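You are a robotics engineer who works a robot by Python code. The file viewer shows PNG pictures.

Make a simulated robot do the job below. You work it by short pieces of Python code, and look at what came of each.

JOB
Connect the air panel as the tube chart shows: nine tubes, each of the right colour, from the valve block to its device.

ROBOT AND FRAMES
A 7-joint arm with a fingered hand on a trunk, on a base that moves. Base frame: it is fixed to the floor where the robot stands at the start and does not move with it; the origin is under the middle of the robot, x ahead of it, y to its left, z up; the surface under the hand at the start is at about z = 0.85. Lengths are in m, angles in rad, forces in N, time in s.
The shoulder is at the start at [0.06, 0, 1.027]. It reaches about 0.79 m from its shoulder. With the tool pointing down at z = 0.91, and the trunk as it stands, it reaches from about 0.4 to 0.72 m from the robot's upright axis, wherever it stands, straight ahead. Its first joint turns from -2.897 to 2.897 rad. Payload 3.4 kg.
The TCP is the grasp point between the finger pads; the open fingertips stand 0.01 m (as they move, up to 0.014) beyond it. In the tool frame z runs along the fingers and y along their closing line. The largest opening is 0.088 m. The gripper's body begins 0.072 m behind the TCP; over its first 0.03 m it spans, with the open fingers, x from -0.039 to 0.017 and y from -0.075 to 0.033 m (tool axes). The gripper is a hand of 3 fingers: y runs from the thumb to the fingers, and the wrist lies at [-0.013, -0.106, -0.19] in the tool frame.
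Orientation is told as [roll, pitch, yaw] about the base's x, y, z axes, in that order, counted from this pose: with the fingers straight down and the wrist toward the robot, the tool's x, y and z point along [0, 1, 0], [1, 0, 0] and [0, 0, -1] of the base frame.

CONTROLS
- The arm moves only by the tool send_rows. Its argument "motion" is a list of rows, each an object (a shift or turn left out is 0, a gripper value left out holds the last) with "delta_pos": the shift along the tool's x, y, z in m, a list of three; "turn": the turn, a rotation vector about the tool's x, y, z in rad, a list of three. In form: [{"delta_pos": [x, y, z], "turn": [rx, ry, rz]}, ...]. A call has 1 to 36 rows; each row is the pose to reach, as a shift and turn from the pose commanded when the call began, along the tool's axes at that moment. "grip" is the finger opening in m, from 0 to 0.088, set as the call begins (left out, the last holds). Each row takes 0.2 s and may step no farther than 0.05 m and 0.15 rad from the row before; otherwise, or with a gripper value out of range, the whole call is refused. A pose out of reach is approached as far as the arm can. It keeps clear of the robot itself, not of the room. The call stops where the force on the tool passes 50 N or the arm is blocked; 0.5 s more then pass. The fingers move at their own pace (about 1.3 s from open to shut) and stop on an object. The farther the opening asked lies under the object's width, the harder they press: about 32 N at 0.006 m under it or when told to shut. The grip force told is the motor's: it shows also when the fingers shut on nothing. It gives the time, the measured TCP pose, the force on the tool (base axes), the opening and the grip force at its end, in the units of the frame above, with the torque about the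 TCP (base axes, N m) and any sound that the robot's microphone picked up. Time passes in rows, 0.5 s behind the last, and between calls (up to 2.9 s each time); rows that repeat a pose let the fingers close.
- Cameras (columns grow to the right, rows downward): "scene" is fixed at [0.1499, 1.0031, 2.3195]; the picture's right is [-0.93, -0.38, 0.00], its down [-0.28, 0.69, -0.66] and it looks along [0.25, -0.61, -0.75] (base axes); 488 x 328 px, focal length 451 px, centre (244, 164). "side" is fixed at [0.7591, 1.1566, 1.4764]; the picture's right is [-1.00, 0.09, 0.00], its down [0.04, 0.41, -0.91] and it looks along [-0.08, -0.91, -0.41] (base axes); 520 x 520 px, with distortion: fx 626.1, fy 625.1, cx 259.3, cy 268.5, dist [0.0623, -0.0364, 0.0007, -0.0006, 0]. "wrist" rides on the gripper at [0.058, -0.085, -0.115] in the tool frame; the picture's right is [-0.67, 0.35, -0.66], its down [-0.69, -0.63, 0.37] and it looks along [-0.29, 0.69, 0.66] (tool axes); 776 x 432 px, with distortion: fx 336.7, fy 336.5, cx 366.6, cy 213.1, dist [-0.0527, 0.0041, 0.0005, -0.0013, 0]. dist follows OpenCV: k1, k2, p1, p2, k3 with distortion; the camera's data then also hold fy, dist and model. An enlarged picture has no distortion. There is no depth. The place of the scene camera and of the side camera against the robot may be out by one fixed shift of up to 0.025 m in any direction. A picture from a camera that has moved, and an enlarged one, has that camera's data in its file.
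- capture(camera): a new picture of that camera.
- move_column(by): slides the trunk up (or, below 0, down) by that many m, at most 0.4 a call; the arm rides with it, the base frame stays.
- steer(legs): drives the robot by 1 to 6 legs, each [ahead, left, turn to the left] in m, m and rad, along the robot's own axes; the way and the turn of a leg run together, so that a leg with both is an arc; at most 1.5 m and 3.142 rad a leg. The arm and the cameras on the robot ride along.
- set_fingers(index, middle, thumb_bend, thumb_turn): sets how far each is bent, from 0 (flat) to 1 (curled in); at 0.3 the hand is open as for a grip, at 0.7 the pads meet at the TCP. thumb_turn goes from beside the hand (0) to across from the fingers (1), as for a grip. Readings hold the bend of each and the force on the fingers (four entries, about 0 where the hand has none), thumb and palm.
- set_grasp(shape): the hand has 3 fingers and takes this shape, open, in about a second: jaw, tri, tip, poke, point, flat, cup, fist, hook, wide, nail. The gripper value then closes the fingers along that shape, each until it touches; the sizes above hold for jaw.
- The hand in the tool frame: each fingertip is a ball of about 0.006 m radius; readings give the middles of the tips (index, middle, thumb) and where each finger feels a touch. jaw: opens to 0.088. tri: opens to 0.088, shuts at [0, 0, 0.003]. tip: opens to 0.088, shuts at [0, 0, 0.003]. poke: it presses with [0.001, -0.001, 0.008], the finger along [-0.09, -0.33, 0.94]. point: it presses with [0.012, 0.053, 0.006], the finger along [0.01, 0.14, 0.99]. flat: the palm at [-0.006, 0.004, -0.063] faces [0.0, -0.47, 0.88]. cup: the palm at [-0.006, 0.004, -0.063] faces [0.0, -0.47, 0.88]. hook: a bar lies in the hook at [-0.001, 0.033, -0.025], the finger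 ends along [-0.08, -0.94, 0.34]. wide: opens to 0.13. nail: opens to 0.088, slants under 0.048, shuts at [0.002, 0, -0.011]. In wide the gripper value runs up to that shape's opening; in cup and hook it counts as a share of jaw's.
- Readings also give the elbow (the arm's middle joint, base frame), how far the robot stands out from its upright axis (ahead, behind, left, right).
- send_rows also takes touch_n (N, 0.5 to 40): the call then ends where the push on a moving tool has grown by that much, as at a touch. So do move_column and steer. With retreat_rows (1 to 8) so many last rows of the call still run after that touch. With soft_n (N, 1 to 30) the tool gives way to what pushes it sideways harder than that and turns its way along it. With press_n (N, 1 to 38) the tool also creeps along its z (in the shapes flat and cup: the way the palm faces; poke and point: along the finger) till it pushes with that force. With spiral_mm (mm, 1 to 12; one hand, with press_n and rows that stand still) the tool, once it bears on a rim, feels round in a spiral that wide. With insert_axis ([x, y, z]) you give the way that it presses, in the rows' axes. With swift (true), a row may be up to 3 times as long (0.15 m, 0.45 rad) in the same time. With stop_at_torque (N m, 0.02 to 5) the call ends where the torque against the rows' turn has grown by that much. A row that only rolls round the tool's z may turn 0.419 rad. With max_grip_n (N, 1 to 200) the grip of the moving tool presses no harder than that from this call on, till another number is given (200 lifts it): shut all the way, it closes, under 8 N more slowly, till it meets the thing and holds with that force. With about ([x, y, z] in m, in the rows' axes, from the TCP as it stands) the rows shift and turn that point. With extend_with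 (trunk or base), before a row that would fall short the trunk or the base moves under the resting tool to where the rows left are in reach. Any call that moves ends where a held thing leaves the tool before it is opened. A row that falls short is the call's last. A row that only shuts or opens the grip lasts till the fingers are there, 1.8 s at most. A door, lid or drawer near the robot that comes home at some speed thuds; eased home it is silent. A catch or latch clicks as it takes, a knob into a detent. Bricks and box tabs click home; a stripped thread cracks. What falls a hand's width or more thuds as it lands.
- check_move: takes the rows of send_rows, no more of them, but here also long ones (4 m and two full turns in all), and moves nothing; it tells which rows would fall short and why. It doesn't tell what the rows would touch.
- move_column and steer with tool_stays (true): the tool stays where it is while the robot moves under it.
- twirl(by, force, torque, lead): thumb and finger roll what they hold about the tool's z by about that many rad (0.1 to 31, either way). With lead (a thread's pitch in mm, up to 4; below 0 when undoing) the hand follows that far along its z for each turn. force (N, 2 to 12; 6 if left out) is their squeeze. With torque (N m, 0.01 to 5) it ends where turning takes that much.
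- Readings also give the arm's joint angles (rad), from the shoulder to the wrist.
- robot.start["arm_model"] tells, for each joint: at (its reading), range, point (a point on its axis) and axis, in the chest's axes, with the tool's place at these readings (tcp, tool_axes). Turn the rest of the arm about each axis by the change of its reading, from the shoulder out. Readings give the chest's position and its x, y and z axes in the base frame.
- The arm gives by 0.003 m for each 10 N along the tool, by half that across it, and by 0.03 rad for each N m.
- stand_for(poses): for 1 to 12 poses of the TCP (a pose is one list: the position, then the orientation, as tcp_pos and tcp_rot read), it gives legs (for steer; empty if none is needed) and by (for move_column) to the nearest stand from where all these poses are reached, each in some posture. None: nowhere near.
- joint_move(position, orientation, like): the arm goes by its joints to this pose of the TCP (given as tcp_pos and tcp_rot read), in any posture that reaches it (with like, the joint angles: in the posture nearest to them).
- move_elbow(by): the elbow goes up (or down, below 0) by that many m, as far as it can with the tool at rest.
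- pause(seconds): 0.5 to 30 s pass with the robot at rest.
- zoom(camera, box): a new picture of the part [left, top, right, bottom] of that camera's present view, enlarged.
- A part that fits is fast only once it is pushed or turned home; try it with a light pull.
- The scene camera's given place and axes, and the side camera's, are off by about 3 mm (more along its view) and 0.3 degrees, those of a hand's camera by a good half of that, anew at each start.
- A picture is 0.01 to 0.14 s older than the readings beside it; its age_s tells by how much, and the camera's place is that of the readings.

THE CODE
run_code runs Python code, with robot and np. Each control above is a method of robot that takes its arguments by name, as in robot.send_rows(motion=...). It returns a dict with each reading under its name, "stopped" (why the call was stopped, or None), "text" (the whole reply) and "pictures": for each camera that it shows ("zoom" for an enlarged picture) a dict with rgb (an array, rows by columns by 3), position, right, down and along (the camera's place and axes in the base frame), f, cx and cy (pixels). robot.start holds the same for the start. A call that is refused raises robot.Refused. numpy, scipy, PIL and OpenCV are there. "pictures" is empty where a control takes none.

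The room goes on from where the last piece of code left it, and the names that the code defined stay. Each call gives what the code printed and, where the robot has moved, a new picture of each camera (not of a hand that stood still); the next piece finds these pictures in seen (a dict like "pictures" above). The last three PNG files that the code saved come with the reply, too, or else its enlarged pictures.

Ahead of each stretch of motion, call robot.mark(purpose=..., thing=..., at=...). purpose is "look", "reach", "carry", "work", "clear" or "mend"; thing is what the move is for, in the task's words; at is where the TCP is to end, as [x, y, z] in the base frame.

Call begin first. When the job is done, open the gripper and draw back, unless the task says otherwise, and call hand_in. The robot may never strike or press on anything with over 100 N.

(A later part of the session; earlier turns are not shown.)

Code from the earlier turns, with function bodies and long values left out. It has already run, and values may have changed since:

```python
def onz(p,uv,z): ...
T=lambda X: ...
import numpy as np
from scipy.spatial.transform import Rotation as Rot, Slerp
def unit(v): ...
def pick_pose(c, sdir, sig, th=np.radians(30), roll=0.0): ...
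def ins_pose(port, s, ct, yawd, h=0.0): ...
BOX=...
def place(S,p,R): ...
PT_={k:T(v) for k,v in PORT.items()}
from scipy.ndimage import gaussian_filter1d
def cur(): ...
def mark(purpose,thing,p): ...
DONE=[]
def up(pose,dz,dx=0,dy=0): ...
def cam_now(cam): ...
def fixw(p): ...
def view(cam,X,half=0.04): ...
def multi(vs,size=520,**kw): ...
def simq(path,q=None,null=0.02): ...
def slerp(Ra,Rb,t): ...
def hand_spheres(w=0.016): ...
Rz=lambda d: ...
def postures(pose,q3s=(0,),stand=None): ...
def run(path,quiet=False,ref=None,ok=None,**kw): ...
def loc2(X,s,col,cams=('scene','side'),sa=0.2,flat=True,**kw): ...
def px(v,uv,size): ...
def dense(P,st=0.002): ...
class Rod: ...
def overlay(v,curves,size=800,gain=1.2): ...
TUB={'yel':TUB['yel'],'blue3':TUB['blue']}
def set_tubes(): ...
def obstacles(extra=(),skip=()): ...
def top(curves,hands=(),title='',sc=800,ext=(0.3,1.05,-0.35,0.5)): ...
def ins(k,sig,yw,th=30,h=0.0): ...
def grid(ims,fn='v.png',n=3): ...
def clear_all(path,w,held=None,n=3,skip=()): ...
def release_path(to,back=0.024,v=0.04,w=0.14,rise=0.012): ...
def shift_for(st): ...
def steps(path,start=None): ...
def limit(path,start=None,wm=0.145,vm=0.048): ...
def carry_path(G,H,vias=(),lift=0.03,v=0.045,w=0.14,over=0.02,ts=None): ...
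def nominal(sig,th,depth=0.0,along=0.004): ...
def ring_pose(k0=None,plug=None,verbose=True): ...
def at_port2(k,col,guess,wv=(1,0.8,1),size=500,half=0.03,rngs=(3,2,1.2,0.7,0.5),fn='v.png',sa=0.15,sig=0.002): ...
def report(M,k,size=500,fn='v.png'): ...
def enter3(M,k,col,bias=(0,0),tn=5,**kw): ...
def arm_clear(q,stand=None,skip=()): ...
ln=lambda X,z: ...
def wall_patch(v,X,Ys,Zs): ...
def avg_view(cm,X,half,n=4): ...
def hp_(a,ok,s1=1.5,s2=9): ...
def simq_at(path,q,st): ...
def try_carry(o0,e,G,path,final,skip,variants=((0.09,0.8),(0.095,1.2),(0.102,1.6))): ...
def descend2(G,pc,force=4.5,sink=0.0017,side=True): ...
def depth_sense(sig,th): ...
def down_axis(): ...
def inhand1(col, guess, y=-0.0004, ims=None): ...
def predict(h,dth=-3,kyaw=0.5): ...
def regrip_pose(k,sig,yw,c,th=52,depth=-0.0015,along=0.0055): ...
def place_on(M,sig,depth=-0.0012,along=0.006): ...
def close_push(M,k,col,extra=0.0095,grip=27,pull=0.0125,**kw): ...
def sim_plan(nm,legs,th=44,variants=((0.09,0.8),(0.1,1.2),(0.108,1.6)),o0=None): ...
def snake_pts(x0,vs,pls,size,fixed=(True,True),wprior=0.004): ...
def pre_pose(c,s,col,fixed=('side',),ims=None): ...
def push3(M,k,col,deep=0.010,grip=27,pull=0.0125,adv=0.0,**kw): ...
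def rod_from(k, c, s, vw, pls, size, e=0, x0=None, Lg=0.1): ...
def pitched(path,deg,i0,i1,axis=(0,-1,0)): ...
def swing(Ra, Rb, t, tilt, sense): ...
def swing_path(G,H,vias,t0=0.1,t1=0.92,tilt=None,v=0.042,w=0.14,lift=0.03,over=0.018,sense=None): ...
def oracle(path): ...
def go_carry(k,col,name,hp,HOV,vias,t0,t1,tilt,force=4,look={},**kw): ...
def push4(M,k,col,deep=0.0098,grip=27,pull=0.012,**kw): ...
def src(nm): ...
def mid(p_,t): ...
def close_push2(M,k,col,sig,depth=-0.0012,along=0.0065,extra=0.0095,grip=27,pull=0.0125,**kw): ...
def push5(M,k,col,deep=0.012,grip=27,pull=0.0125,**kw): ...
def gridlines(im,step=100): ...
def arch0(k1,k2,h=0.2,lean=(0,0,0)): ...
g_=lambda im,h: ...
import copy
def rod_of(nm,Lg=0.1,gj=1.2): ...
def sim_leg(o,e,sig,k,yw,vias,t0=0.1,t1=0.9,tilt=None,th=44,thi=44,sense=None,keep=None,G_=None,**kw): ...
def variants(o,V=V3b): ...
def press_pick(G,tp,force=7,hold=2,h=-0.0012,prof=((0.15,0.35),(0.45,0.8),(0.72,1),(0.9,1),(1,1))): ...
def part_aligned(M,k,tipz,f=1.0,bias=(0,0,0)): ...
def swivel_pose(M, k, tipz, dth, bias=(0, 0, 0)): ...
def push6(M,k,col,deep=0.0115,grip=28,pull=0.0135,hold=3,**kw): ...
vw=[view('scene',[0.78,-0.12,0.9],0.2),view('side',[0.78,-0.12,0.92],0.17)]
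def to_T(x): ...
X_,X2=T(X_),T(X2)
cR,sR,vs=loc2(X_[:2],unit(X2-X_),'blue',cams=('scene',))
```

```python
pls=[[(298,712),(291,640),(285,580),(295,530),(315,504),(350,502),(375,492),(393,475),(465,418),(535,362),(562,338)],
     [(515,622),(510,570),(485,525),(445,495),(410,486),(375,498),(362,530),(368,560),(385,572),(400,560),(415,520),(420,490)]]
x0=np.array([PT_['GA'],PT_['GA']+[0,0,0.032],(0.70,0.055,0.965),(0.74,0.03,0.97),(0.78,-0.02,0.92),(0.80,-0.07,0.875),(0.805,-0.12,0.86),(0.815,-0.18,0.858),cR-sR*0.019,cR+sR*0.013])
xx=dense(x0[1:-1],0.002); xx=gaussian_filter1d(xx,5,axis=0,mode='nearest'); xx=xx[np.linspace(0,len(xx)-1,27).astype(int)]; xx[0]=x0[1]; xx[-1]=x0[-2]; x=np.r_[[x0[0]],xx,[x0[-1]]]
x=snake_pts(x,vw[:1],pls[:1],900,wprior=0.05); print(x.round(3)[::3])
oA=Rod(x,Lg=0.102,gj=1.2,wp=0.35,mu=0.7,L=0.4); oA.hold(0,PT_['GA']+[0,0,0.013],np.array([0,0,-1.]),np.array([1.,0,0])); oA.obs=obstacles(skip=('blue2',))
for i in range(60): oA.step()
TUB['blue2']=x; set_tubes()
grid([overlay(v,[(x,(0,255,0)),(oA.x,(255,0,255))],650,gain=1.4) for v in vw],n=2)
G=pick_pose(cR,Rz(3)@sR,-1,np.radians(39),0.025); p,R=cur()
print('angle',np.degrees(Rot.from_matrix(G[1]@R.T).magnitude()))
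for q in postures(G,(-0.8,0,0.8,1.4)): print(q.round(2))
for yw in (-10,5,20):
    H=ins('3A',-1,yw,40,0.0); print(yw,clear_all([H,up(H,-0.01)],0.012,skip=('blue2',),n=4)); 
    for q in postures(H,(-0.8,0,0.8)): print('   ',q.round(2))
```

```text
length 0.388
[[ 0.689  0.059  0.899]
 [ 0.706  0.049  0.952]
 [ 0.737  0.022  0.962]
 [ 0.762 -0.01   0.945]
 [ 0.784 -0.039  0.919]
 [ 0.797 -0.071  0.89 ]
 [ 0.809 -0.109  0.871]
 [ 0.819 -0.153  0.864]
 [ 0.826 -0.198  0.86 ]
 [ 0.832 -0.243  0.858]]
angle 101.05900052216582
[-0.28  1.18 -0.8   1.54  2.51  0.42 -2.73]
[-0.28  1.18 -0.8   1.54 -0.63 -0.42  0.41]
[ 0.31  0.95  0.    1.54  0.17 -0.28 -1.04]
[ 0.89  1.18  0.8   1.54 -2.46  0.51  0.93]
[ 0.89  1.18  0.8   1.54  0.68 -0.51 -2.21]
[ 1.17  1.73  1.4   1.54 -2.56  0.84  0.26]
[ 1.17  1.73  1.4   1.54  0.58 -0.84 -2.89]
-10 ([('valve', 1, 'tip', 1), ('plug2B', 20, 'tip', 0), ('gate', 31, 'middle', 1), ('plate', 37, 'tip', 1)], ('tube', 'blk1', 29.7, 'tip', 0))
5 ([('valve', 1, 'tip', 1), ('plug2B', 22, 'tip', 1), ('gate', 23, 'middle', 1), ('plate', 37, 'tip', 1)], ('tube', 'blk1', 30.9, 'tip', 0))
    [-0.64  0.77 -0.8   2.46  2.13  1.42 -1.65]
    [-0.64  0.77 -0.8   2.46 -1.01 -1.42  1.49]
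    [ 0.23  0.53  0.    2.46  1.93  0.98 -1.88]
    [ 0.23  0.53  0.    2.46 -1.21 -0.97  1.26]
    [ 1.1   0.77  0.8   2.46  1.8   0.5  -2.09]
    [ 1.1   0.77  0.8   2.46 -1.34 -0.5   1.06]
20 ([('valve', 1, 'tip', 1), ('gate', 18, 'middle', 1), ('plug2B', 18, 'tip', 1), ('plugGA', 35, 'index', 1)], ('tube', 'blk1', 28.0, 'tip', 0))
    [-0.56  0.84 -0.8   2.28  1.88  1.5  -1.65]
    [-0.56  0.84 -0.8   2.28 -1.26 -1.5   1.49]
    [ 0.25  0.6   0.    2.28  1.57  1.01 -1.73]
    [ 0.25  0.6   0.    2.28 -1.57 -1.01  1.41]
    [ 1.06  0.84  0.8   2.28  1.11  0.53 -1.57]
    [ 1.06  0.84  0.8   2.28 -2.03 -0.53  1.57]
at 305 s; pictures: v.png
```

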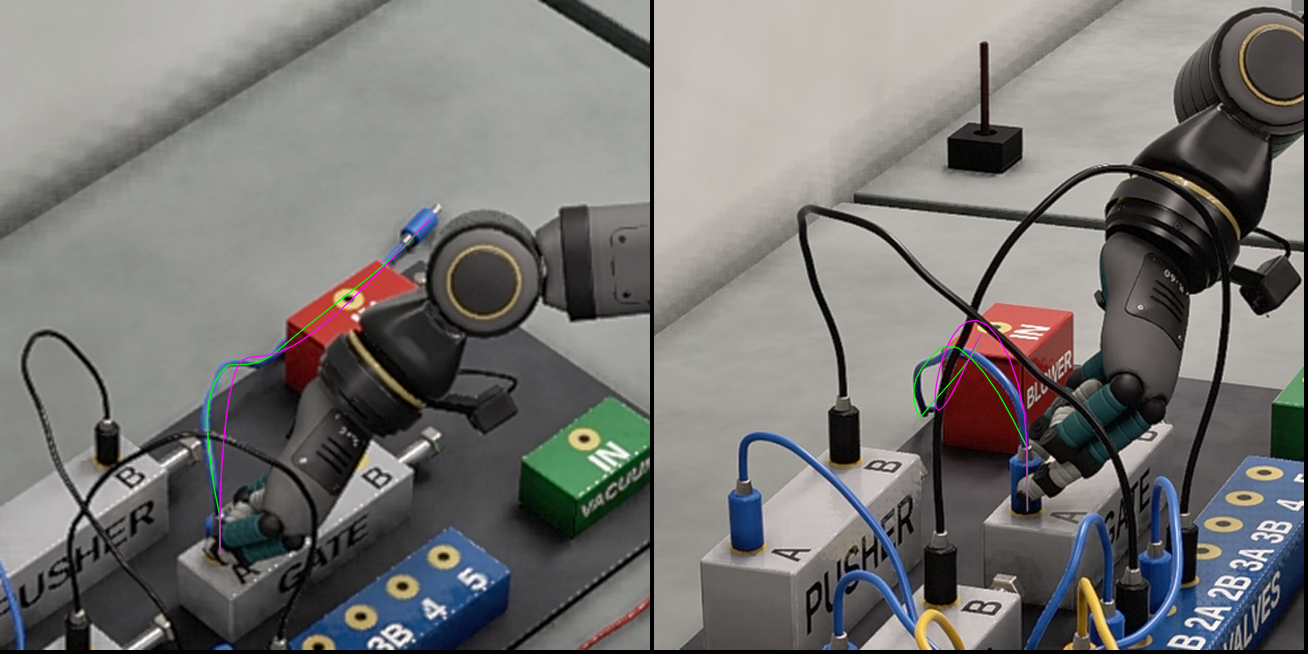

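```python
PRE=(G[0]-G[1][:,2]*0.004+[0,0,0.031],G[1])
path1=release_path([(np.array([0.68,-0.02,0.985]),slerp(R,G[1],0.15)),(np.array([0.75,-0.16,0.99]),slerp(R,G[1],0.6)),(np.array([0.825,-0.25,0.94]),slerp(R,G[1],0.95)),PRE])
print(len(path1),clear_all(path1[2:],0.021),clear_all(path1[5:],0.021),oracle(path1+[G]))
Q=simq(path1+[G]); print(Q[::3].round(2),Q[-1].round(2))
def oracle_long(path):
    # thin a long path to 36 rows
    idx=np.unique(np.linspace(0,len(path)-1,36).round().astype(int)); return oracle([path[i] for i in idx])
ims=[]
for yw in (5,15):
  for lab,vias,t0,t1,tilt in (('c',[(0.80,-0.24,0.99),(0.63,-0.04,0.995)],0.4,0.95,56),('c2',[(0.80,-0.24,0.99),(0.63,-0.04,0.995)],0.4,0.95,None),('d',[(0.80,-0.26,0.98),(0.70,-0.2,0.99),(0.6,-0.06,0.985)],0.45,0.95,50)):
    cs=[]
    for q,col in zip(variants(oA),((255,0,0),(0,0,0),(0,0,255))):
        keep=[]; o,G_,p,H_=sim_leg(q,1,-1,'3A',yw,vias,t0,t1,tilt,keep=keep,G_=G,th=39); cs.append((o.x,col)); print(lab,yw,len(p),'mid',o.x[14].round(2),'tw',round(np.degrees(o.th)),end=' | ')
        if col==(0,0,0): cs=[(x,(200,200,255)) for x in keep[::4]]+cs
    print(clear_all(p[1:],0.009,skip=('blue2',))); print('    ',oracle_long(path1+[G]+p+[up(H_,-0.01)]))
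    ims.append(top(cs,[H_],lab+str(yw),sc=750,ext=(0.35,0.98,-0.42,0.35)))
grid(ims,n=3)
```

```text
17 ([('plugGA', 6, 'tip', 0), ('gate', 24, 'tip', 0), ('blow', 34, 'thumb', 14)], ('tube', 'blue2', 12.5, 'tip', 0)) ([('blow', 34, 'thumb', 11), ('plate', 34, 'tip', 11), ('table', 35, 'tip', 11)], ('tube', 'blue2', 32.2, 'tip', 11)) every row is in reach
[[ 1.25  1.53  1.4   2.07 -1.01  0.66 -1.88  0.  ]
 [ 1.41  1.35  1.46  2.18 -0.82  0.6  -1.9   0.  ]
 [ 1.58  1.14  1.48  2.19 -0.7   0.41 -1.73  0.  ]
 [ 1.52  0.87  1.31  2.12 -0.61  0.12 -1.45  0.  ]
 [ 1.01  0.64  0.74  1.94 -0.34 -0.14 -1.18  0.  ]
 [ 0.36  0.81  0.06  1.62  0.21 -0.22 -1.13  0.  ]] [ 0.34  0.96  0.04  1.54  0.22 -0.28 -1.12  0.  ]
c 5 21 mid [0.59 0.19 0.96] tw -146 | c 5 21 mid [0.58 0.16 1.03] tw -135 | c 5 21 mid [0.6  0.11 1.08] tw -121 | ([('plug2B', 22, 'tip', 19), ('valve', 31, 'tip', 19), ('gate', 43, 'middle', 19)], ('tube', 'blk1', 25.5, 'tip', 18))
     would fall short: row 27, 28, 29, 30, 31 (row 27: joint 4 at its end (1 is at the shoulder); short by 0.02 m and 0.14 rad; another posture of the arm 
c2 5 19 mid [0.59 0.19 0.96] tw -146 | c2 5 19 mid [0.58 0.16 1.03] tw -135 | c2 5 19 mid [ 0.73 -0.02  1.02] tw -86 | ([('plug2B', 22, 'tip', 17), ('valve', 31, 'tip', 17), ('gate', 43, 'middle', 17)], ('tube', 'blk1', 25.5, 'tip', 16))
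     every row is in reach
d 5 21 mid [0.59 0.19 0.96] tw -146 | d 5 21 mid [0.58 0.16 1.03] tw -135 | d 5 21 mid [0.6  0.11 1.08] tw -121 | ([('plug2B', 22, 'tip', 19), ('valve', 31, 'tip', 19), ('gate', 43, 'middle', 19)], ('tube', 'blk1', 25.8, 'tip', 18))
     would fall short: row 24, 25, 26, 27, 28, 29, 30, 31, 32 (row 24: joint 4 at its end (1 is at the shoulder); short by 0.004 m and 0.017 rad; another p
c 15 21 mid [0.58 0.18 0.95] tw -136 | c 15 21 mid [0.62 0.14 1.06] tw -153 | c 15 21 mid [0.6  0.11 1.08] tw -124 | ([('plug2B', 20, 'tip', 19), ('valve', 31, 'tip', 19), ('gate', 41, 'middle', 19)], ('tube', 'blk1', 24.3, 'tip', 19))
     every row is in reach
c2 15 19 mid [0.58 0.18 0.95] tw -136 | c2 15 19 mid [0.57 0.17 1.01] tw -132 | c2 15 19 mid [0.6  0.11 1.08] tw -124 | ([('plug2B', 20, 'tip', 17), ('valve', 31, 'tip', 17), ('gate', 41, 'middle', 17)], ('tube', 'blk1', 24.3, 'tip', 17))
     every row is in reach
d 15 21 mid [0.58 0.18 0.95] tw -136 | d 15 21 mid [0.57 0.17 1.01] tw -132 | d 15 21 mid [0.6  0.11 1.08] tw -124 | ([('plug2B', 20, 'tip', 19), ('valve', 31, 'tip', 19), ('gate', 41, 'middle', 19)], ('tube', 'blk1', 24.3, 'tip', 19))
     would fall short: row 24, 25, 26, 27, 28, 29, 30 (row 24: joint 4 at its end (1 is at the shoulder); short by 0.004 m and 0.017 rad; another posture o
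at 305 s; pictures: scene, wrist, side, v.png
```

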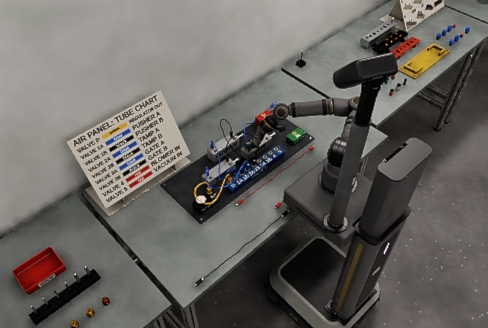

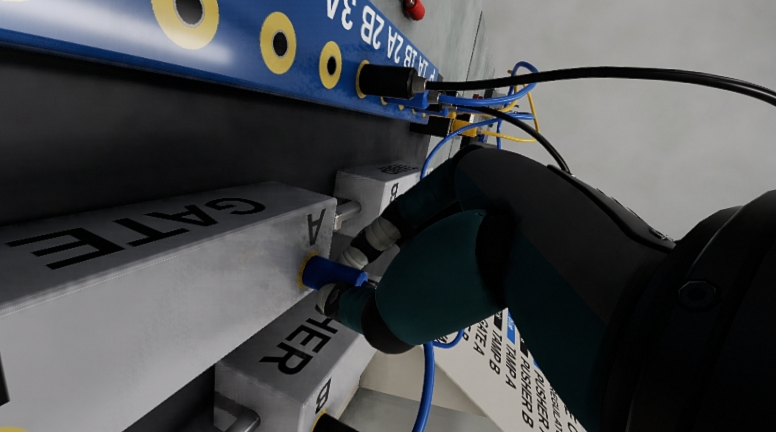

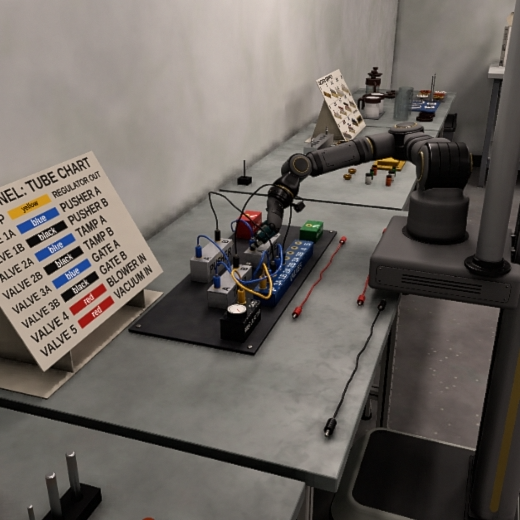

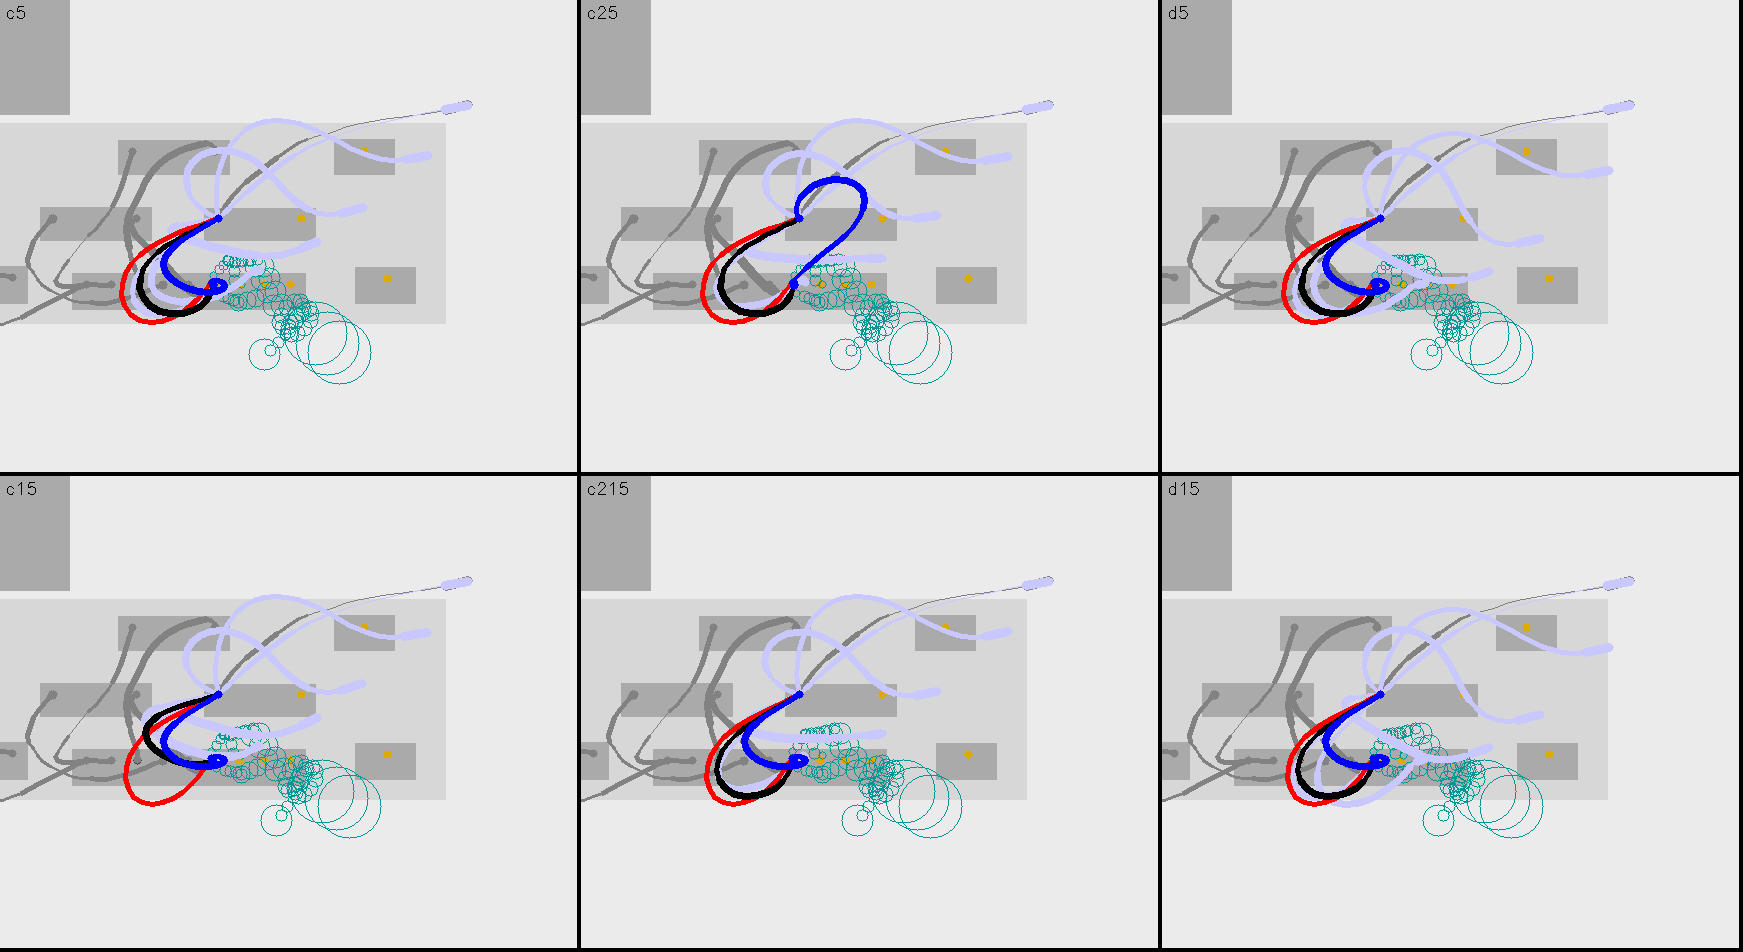

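```python
mark('reach','free end of the blue tube from GATE A',G[0])
r=run(path1,grip=0.021)
ims=[]; tp,c2,s2=pre_pose(cR,sR,'blue',fixed=(),ims=ims); grid(ims,n=2)
```

```text
t 309.4 stop None | tcp [ 0.8355 -0.2559  0.9   ] F [ 0.3 -0.3 -1. ] w 0.0216 gf 0.0 | chest z 1.1194 q [ 0.2   0.87 -0.14  1.56 -0.01 -0.2  -0.76]
   err mm [ 0.6 -1.7  5. ] mrad [ 0.7 -2.9 -2.9]
plug [ 0.8364 -0.2606  0.8585] [ 0.2361 -0.9717 -0.0013] hand shift [-0.3 -0.3  0.7] plug shift [-0.6  1.3]
at 309 s; pictures: scene, wrist, side, v.png
```

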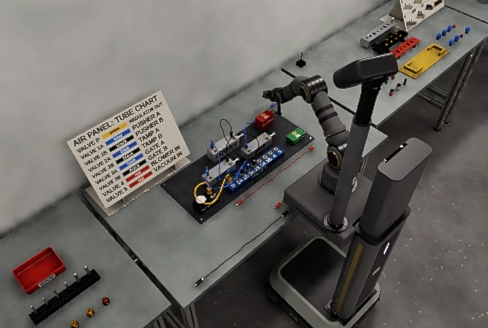

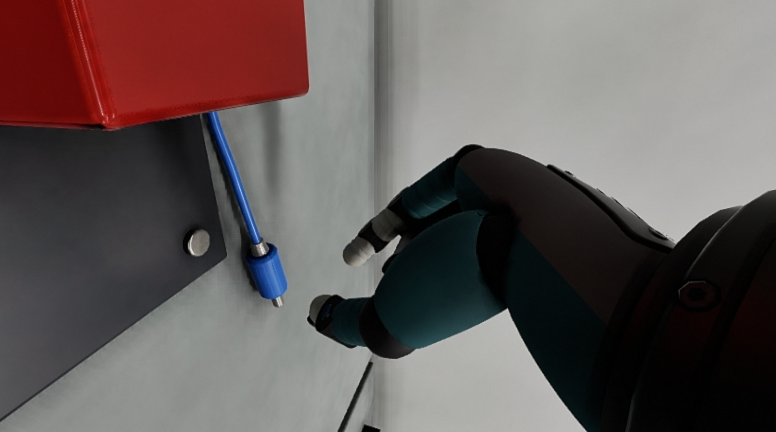

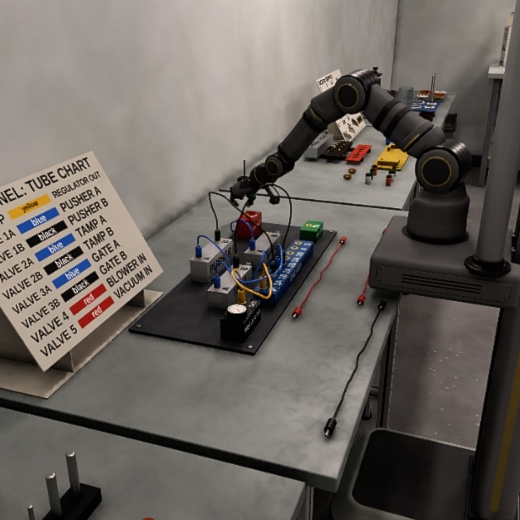

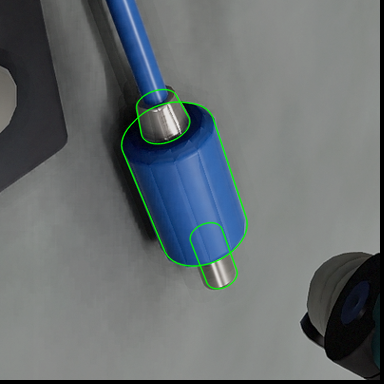

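```python
wc=fixw(cam_now('wrist')); print('plate corner seen',T(onz(wc,(225,257),0.8562)),BOX['plate'])
G=pick_pose(c2,Rz(2)@s2,-1,np.radians(40),0.025); cl=clear_all([G],0.021,n=4); print(cl, 'thumb',(G[0]+G[1]@[0,-0.017,0.002]).round(4))
assert min(a[1] for a in cl[0] if a[0]!='table')>=5
press_pick(G,tp)
ims=[]; hg=inhand1('blue',nominal(-1,40,0,0.005),ims=ims); grid(ims,n=1)
```

```text
plate corner seen [ 0.814  -0.24    0.8562] (np.float64(0.5487699754222395), np.float64(0.8157699754222395), np.float64(-0.24458553835504518), np.float64(0.4354144616449548), np.float64(0.8562131620495544))
([('table', 1, 'tip', 0), ('plate', 6, 'thumb', 0), ('blow', 12, 'palm', 0), ('rodG', 31, 'camera', 0)], ('tube', 'blue2', 13.2, 'thumb', 0)) thumb [ 0.8193 -0.261   0.8592]
t 311.0 stop None | tcp [ 0.8337 -0.2541  0.8594] F [-1.1  1.   4.8] w 0.0217 gf 0.1 | chest z 1.1195 q [ 0.14  0.98 -0.2   1.53  0.06 -0.27 -0.76]
   err mm [-1.6  1.1 -0.5] mrad [1.  3.4 3.6]
   tips [[-0.0002, 0.0162, 0.0029], [-0.001, -0.0176, 0.0019]] touch [None, None, [0.0027, -0.019, 0.0105]] [0.3, 0.1, 0.0, 0.0, 4.5, 0.0]
t 312.0 stop None | tcp [ 0.835  -0.2525  0.8593] F [1.4 0.2 4.5] w 0.0084 gf 7.2 | chest z 1.1195 q [ 0.14  0.98 -0.2   1.53  0.06 -0.28 -0.76]
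   err mm [1.3 1.6 0.6] mrad [-0.3 -6.3  1. ]
   tips [[0.0003, 0.0109, 0.0037], [-0.001, -0.012, 0.0017]] touch [[0.0017, 0.012, 0.0086], None, [-0.0001, -0.0098, 0.0049]] [7.2, 0.0, 0.1, 0.1, 3.4, 0.0]
in hand: theta 41.6 yaw 0.3 along 6.0 depth -1.1 raw y -0.5 rawdepth -1.2
at 312 s; pictures: scene, wrist, side, v.png
```

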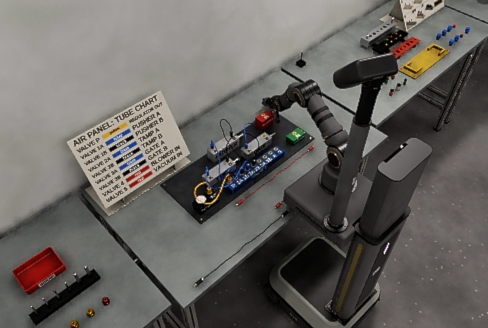

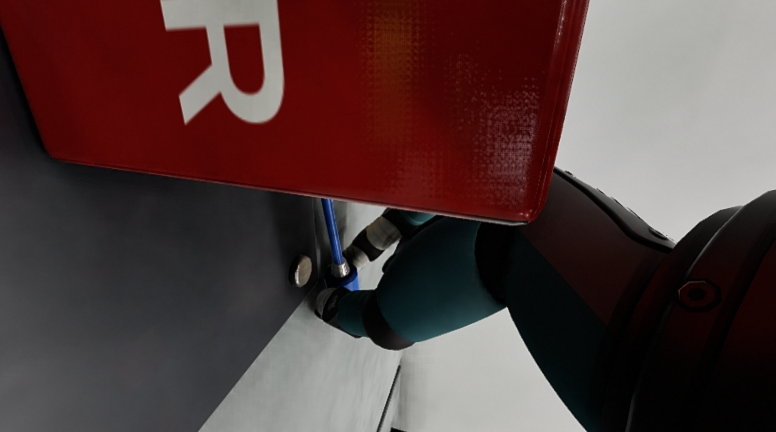

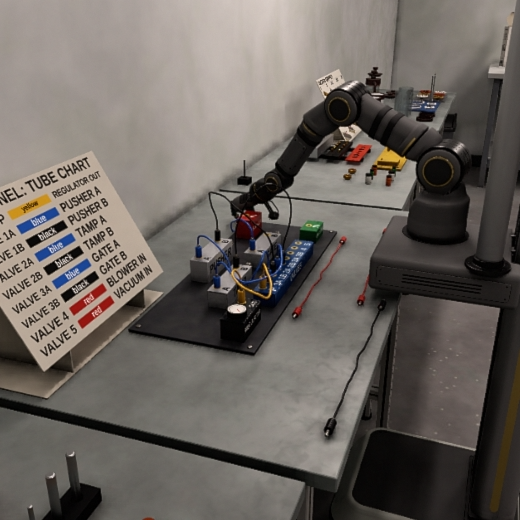

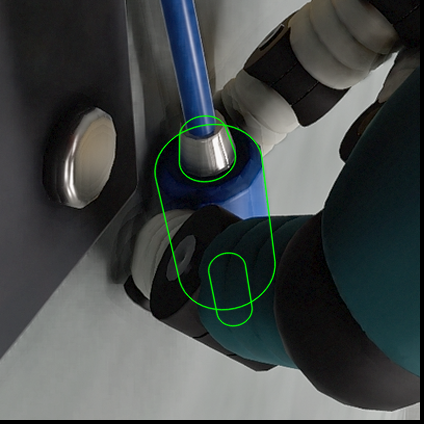

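```python
hp=nominal(-1,38,-0.0005,0.0058); HOV=ins_pose(PT_['3A'],*hp,15,0.021); Gn=cur()
vias=[(0.81,-0.245,0.99),(0.63,-0.04,0.995)]
for tilt in (None,50,56):
    p=swing_path(up(Gn,0.002),HOV,vias,0.42,0.95,tilt,lift=0.06); print(tilt,len(p),oracle(p+[up(HOV,-0.035)]),clear_all(p,0.009,hp,skip=('blue2',)))
    Q=simq(p); print(Q[::3].round(2),Q[-1].round(2),min(arm_clear(q[:7],skip=('blue2',))[0] for q in Q))
    for q in variants(oA):
        q.carry(1,[Gn]+p+[up(HOV,-0.02)],settle=160); print('   mid',q.x[14].round(2))
```

```text
None 20 every row is in reach ([('valve', 10, 'tip', 19), ('plug2B', 18, 'tip', 19), ('table', 20, 'tip', 0)], ('tube', 'blk1', 23.3, 'tip', 19))
[[ 0.13  0.91 -0.21  1.58  0.06 -0.26 -0.76  0.  ]
 [ 0.05  0.54 -0.27  1.8   0.06 -0.11 -0.8   0.  ]
 [-0.36  0.27 -0.53  2.18  0.28 -0.12 -0.87  0.  ]
 [ 1.01  0.14  0.83  2.26  0.58  0.15 -1.11  0.  ]
 [ 1.04  0.1   0.74  2.31  1.05  0.52 -1.39  0.  ]
 [ 0.86  0.26  0.53  2.34  1.25  0.75 -1.46  0.  ]
 [ 0.69  0.51  0.42  2.36  1.49  0.84 -1.65  0.  ]] [ 0.65  0.55  0.38  2.36  1.53  0.85 -1.69  0.  ] (162, 'blk1')
   mid [0.57 0.18 0.95]
   mid [0.57 0.16 1.02]
   mid [0.6  0.11 1.07]
50 21 every row is in reach ([('valve', 10, 'tip', 20), ('plug2B', 18, 'tip', 20), ('table', 20, 'tip', 0)], ('tube', 'blk1', 23.3, 'tip', 20))
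[[ 0.13  0.91 -0.21  1.58  0.06 -0.26 -0.76  0.  ]
 [ 0.04  0.54 -0.28  1.81  0.06 -0.11 -0.8   0.  ]
 [-0.22  0.24 -0.39  2.27  0.19 -0.33 -0.8   0.  ]
 [ 0.12  0.08 -0.14  2.5  -0.54 -0.5   0.04  0.  ]
 [ 0.23  0.03 -0.14  2.54 -1.18 -0.66  0.8   0.  ]
 [ 0.26  0.16 -0.13  2.48 -1.47 -0.86  1.25  0.  ]
 [ 0.24  0.41 -0.06  2.36 -1.57 -1.03  1.52  0.  ]] [ 0.23  0.51 -0.03  2.35 -1.5  -1.03  1.45  0.  ] (156, 'blk1')
   mid [0.57 0.18 0.95]
   mid [0.57 0.16 1.02]
   mid [0.6  0.11 1.07]
56 22 every row is in reach ([('valve', 10, 'tip', 21), ('plug2B', 18, 'tip', 21), ('table', 20, 'tip', 0)], ('tube', 'blk1', 23.3, 'tip', 21))
[[ 0.13  0.91 -0.21  1.58  0.06 -0.26 -0.76  0.  ]
 [ 0.05  0.54 -0.27  1.8   0.06 -0.11 -0.8   0.  ]
 [-0.24  0.26 -0.4   2.27  0.21 -0.35 -0.82  0.  ]
 [ 0.05  0.11 -0.19  2.53 -0.39 -0.63 -0.13  0.  ]
 [ 0.23  0.08 -0.16  2.57 -0.95 -0.79  0.51  0.01]
 [ 0.3   0.14 -0.14  2.53 -1.35 -0.91  1.05  0.  ]
 [ 0.27  0.34 -0.08  2.41 -1.53 -1.01  1.42  0.  ]
 [ 0.24  0.51 -0.02  2.35 -1.51 -1.03  1.45  0.  ]] [ 0.24  0.51 -0.02  2.35 -1.51 -1.03  1.45  0.  ] (153, 'blk1')
   mid [0.57 0.18 0.95]
   mid [0.57 0.16 1.02]
   mid [0.6  0.11 1.07]
at 312 s; pictures: scene, wrist, side
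```

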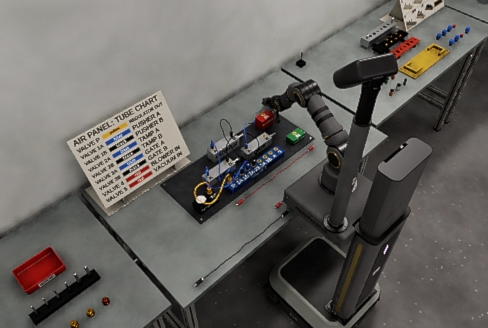

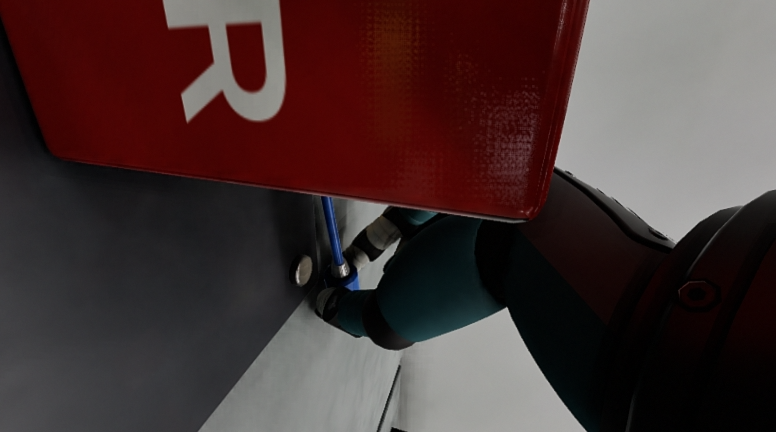

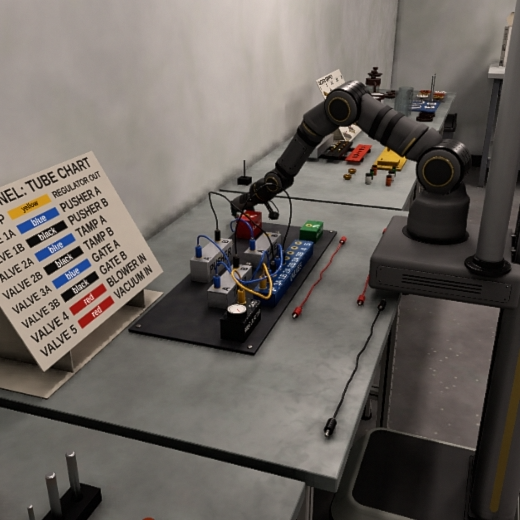

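```python
vias=[(0.812,-0.245,0.98),(0.645,-0.05,0.985)]
p=swing_path(up(Gn,0.002),HOV,vias,0.42,0.95,49,lift=0.06); Q=simq(p); print(Q[::3].round(2))
M=go_carry('3A','blue','blue2',hp,HOV,vias,0.42,0.95,49,force=4.5,lift=0.06)
```

```text
[[ 0.13  0.91 -0.21  1.58  0.06 -0.26 -0.76  0.  ]
 [ 0.02  0.55 -0.29  1.83  0.08 -0.14 -0.81  0.  ]
 [-0.19  0.27 -0.35  2.27  0.19 -0.35 -0.78  0.  ]
 [ 0.15  0.12 -0.09  2.48 -0.52 -0.51  0.02  0.  ]
 [ 0.29  0.08 -0.06  2.52 -1.15 -0.65  0.77  0.  ]
 [ 0.32  0.21 -0.05  2.46 -1.44 -0.84  1.22  0.  ]
 [ 0.3   0.42  0.01  2.36 -1.58 -1.01  1.52  0.  ]]
22 ([('valve', 10, 'tip', 18), ('plug2B', 18, 'tip', 18), ('plugGA', 42, 'middle', 18)], ('tube', 'blk1', 23.3, 'tip', 18)) every row is in reach
t 317.1 stop None | tcp [0.6001 0.062  0.9325] F [-0.9 -0.1  0.1] w 0.0074 gf 3.1 | chest z 1.1194 q [ 0.22  0.52 -0.04  2.35 -1.5  -1.03  1.45]
   err mm [-1.5 -0.7 -1.7] mrad [ 0.9  2.3 -5. ]
   tips [[0.0003, 0.0109, 0.0037], [-0.0009, -0.0118, 0.0034]] touch [[0.0007, 0.0062, 0.0042], None, [-0.0012, -0.0085, 0.0024]] [3.2, 0.1, 0.0, 0.1, 3.2, 0.1]
   sense 0.1
  reg 0.83 [ 0.4 -0.3  0. ]  rings ['3B', '4', '3A'] shift [-0.3  0.4 -0. ] res 0.4 vs reading [-0.4  1.6 -1.1]
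 tip-port mm [-4.3  2.7  6.1] axis [-0.066  0.084 -0.994] theta 43.5 yaw -2.1 along 5.8 depth -0.9 y -1.1
at 317 s; pictures: scene, wrist, side, v.png
```

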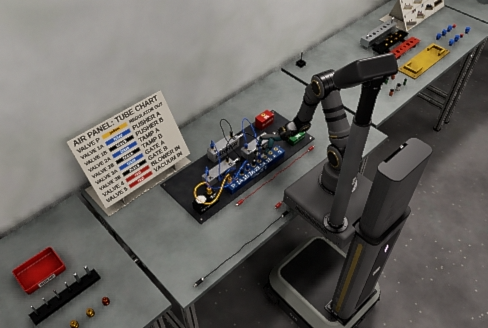

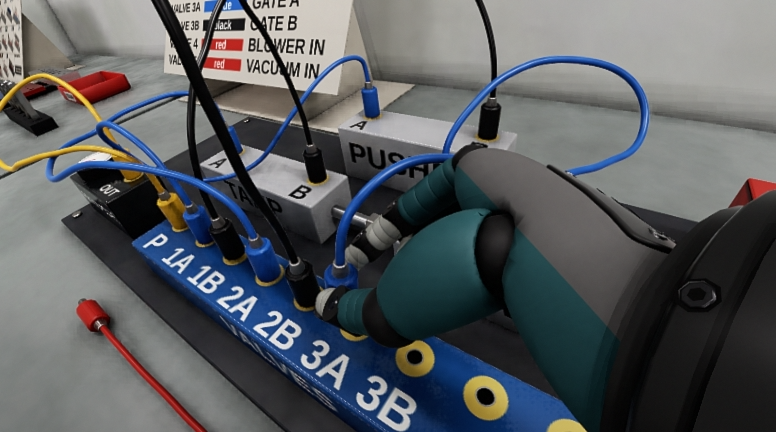

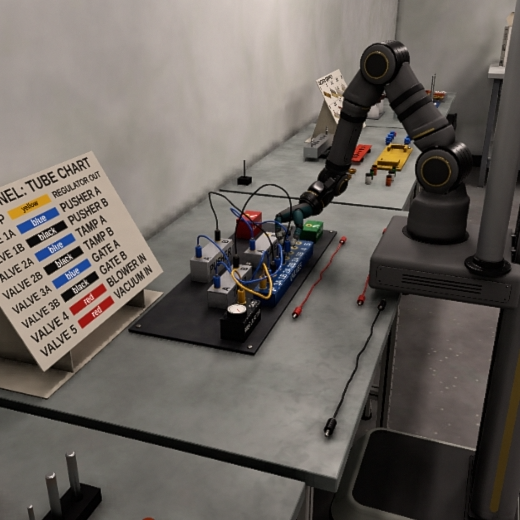

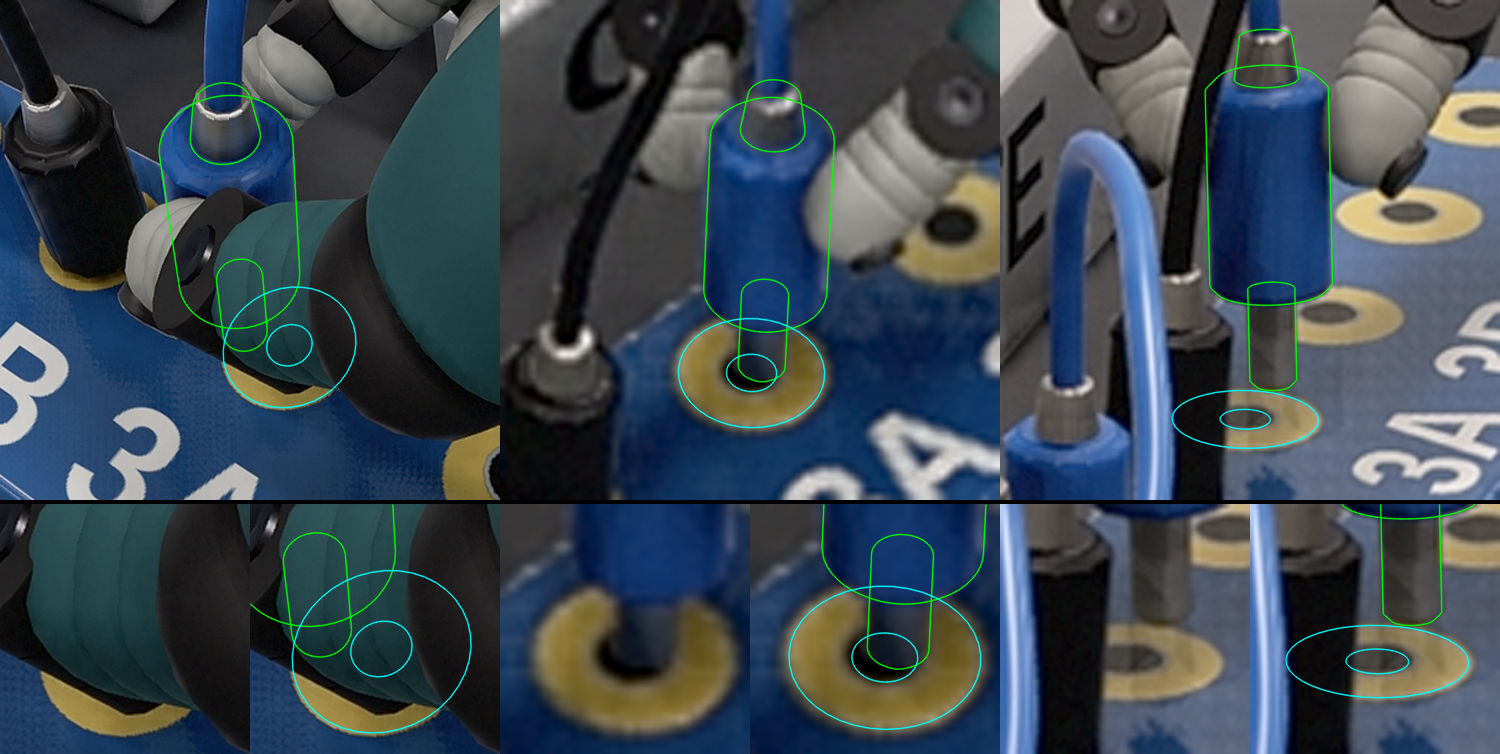

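```python
vw=[view('scene',[0.70,0.02,0.93],0.16),view('side',[0.70,0.02,0.95],0.15)]
grid([gridlines(overlay(v,[],900,gain=1.4)) for v in vw],n=2)
```

```text
at 317 s; pictures: v.png
```

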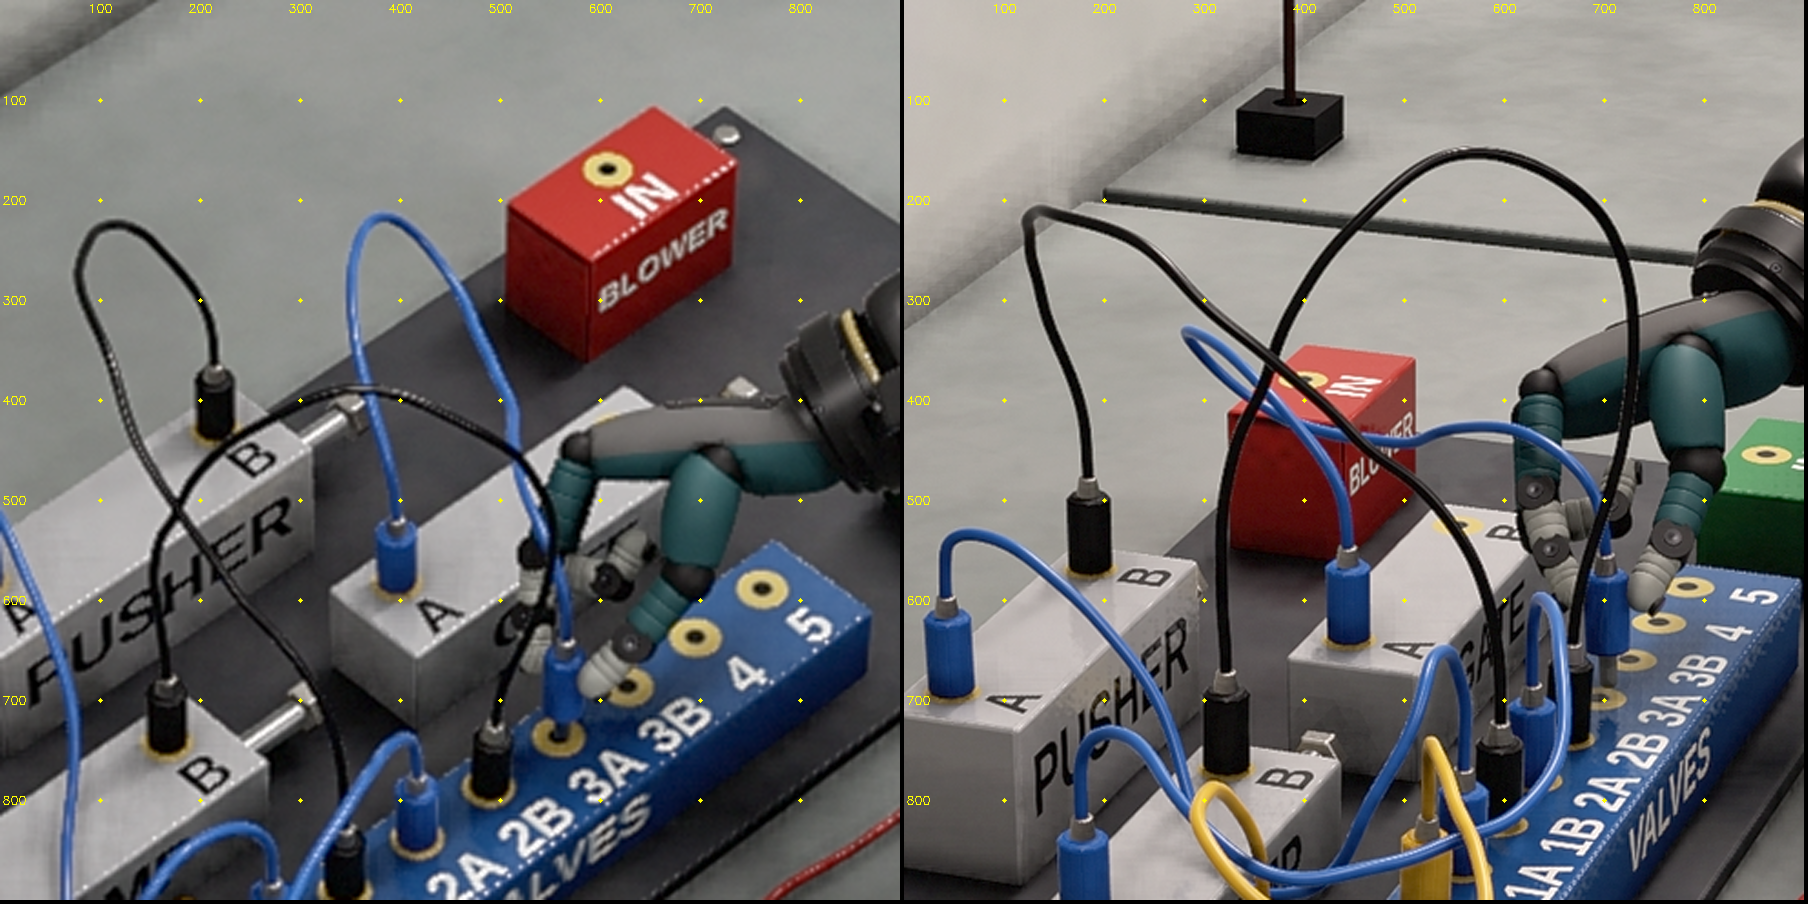

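```python
pls=[[(398,515),(385,450),(368,380),(352,310),(355,250),(383,216),(420,232),(455,280),(485,345),(512,405),(520,470),(540,520),(560,570),(566,640)],
     [(445,548),(438,490),(415,440),(380,395),(340,355),(300,335),(282,330),(288,348),(320,382),(365,415),(420,436),(480,441),(530,437),(580,427),(630,436),(675,470),(698,520),(703,552)]]
(p,R),c,s=M
x0=np.array([PT_['GA']+[0,0,0.032],(0.70,0.055,0.97),(0.74,0.035,1.0),(0.77,0.0,0.99),(0.75,-0.02,0.96),(0.70,0.0,0.96),(0.65,0.04,0.975),(0.61,0.06,0.975),c-s*0.019])
xx=dense(x0,0.002); xx=gaussian_filter1d(xx,5,axis=0,mode='nearest'); xx=xx[np.linspace(0,len(xx)-1,27).astype(int)]; xx[0]=x0[0]; xx[-1]=x0[-1]; x=np.r_[[PT_['GA']],xx,[c+s*0.013]]
x=snake_pts(x,vw,pls,900); print(x.round(3)[::2]); xB=x.copy()
TUB['blue2']=x; set_tubes()
grid([overlay(v,[(x,(0,255,0))],600,gain=1.4) for v in vw]+[top([],[cur()],'',sc=900,ext=(0.35,1.0,-0.35,0.35))],n=3)
```

```text
length 0.394
[[ 0.689  0.059  0.899]
 [ 0.689  0.059  0.946]
 [ 0.704  0.053  0.968]
 [ 0.728  0.04   0.98 ]
 [ 0.752  0.02   0.984]
 [ 0.77  -0.005  0.976]
 [ 0.774 -0.026  0.96 ]
 [ 0.751 -0.03   0.947]
 [ 0.722 -0.017  0.943]
 [ 0.695 -0.002  0.947]
 [ 0.672  0.017  0.958]
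 [ 0.651  0.036  0.97 ]
 [ 0.625  0.051  0.973]
 [ 0.603  0.06   0.957]
 [ 0.597  0.066  0.911]]
at 317 s; pictures: v.png
```

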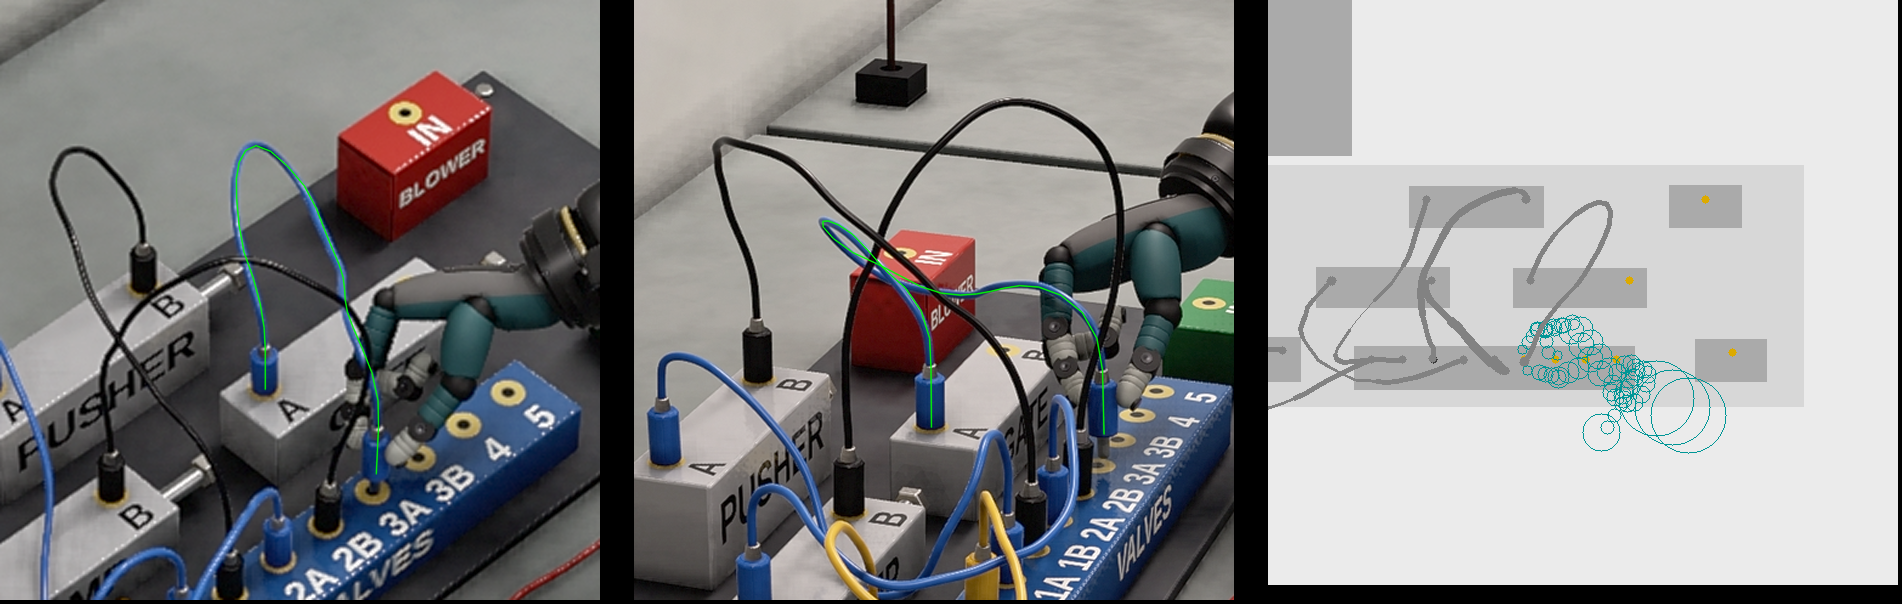

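```python
def resample(x):
    x=x.copy(); d=np.r_[0,np.cumsum(np.linalg.norm(np.diff(x[1:-1],axis=0),axis=1))]; x[1:-1]=np.c_[[np.interp(np.linspace(0,d[-1],27),d,x[1:-1,i]) for i in range(3)]].T; return x
def rod2(x,Lg,gj,tw,obs,L=0.4,n=250):
    o=Rod(resample(x),Lg=Lg,gj=gj,wp=0.35,mu=0.7,L=L); o.obs=obs
    for e in (0,1):
        c_,s_=o.plug(e); o.hold(e,c_,s_,unit(np.cross(s_,[1.,0.2,0])))
    t=np.diff(o.x,axis=0); o.a0=o.ang(t/np.linalg.norm(t,axis=1)[:,None])-np.radians(tw); o.th=np.radians(tw)
    for i in range(n): o.step()
    return o
hsph=place(hand_spheres(0.009),*cur()); hob=np.c_[hsph[:,:3],hsph[:,3]-0.006]; hob=hob[np.linalg.norm(hob[:,:3]-cur()[0],axis=1)>0.02]
ob0=obstacles(skip=('blue2',)); res=[]
for Lg in (0.07,0.08,0.09,0.1):
    for tw in (-200,-150,-100,-50,0,50,100):
        for hand in (0,1):
            o=rod2(xB,Lg,1.2,tw,np.r_[ob0,hob] if hand else ob0,n=200); res.append((np.linalg.norm(o.x-resample(xB),axis=1).mean()*1e3,Lg,tw,hand,o))
res.sort(key=lambda a:a[0]); print([(round(a[0],1),)+a[1:4] for a in res[:12]])
cs=[]
for a in res[:6]:
    o=copy.deepcopy(a[4]); o.obs=ob0; c_,s_=o.plug(1); u_=o.u[1]
    for t in np.linspace(0,1,30):
        ss=unit(s_*(1-t)+np.array([0,0,-1.])*t); o.hold(1,c_*(1-t)+(PT_['3A']+[0,0,0.013])*t,ss,unit(u_-ss*(u_@ss))); o.step()
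    for i in range(250): o.step()
    cs+=[(a[4].x,(255,160,160)),(o.x,(0,0,255))]; d=np.linalg.norm((o.x-PT_['GB'])[:,:2],axis=1); print(a[1:4],'dist GB',d.min().round(3),'z',o.x[d.argmin(),2].round(3))
grid([top(cs,[],'',sc=1300,ext=(0.5,0.9,-0.25,0.25))],n=1)
```

```text
[(np.float64(11.9), 0.09, 0, 1), (np.float64(12.6), 0.09, -50, 0), (np.float64(13.0), 0.09, 50, 1), (np.float64(14.3), 0.1, -100, 0), (np.float64(15.0), 0.09, 100, 1), (np.float64(15.7), 0.09, -50, 1), (np.float64(15.8), 0.09, 0, 0), (np.float64(16.2), 0.1, -100, 1), (np.float64(17.4), 0.1, -50, 1), (np.float64(21.2), 0.1, 0, 1), (np.float64(23.4), 0.1, -50, 0), (np.float64(23.7), 0.09, -100, 0)]
(0.09, 0, 1) dist GB 0.009 z 0.941
(0.09, -50, 0) dist GB 0.038 z 0.925
(0.09, 50, 1) dist GB 0.012 z 0.962
(0.1, -100, 0) dist GB 0.064 z 0.937
(0.09, 100, 1) dist GB 0.016 z 0.985
(0.09, -50, 1) dist GB 0.038 z 0.925
at 317 s; pictures: v.png
```

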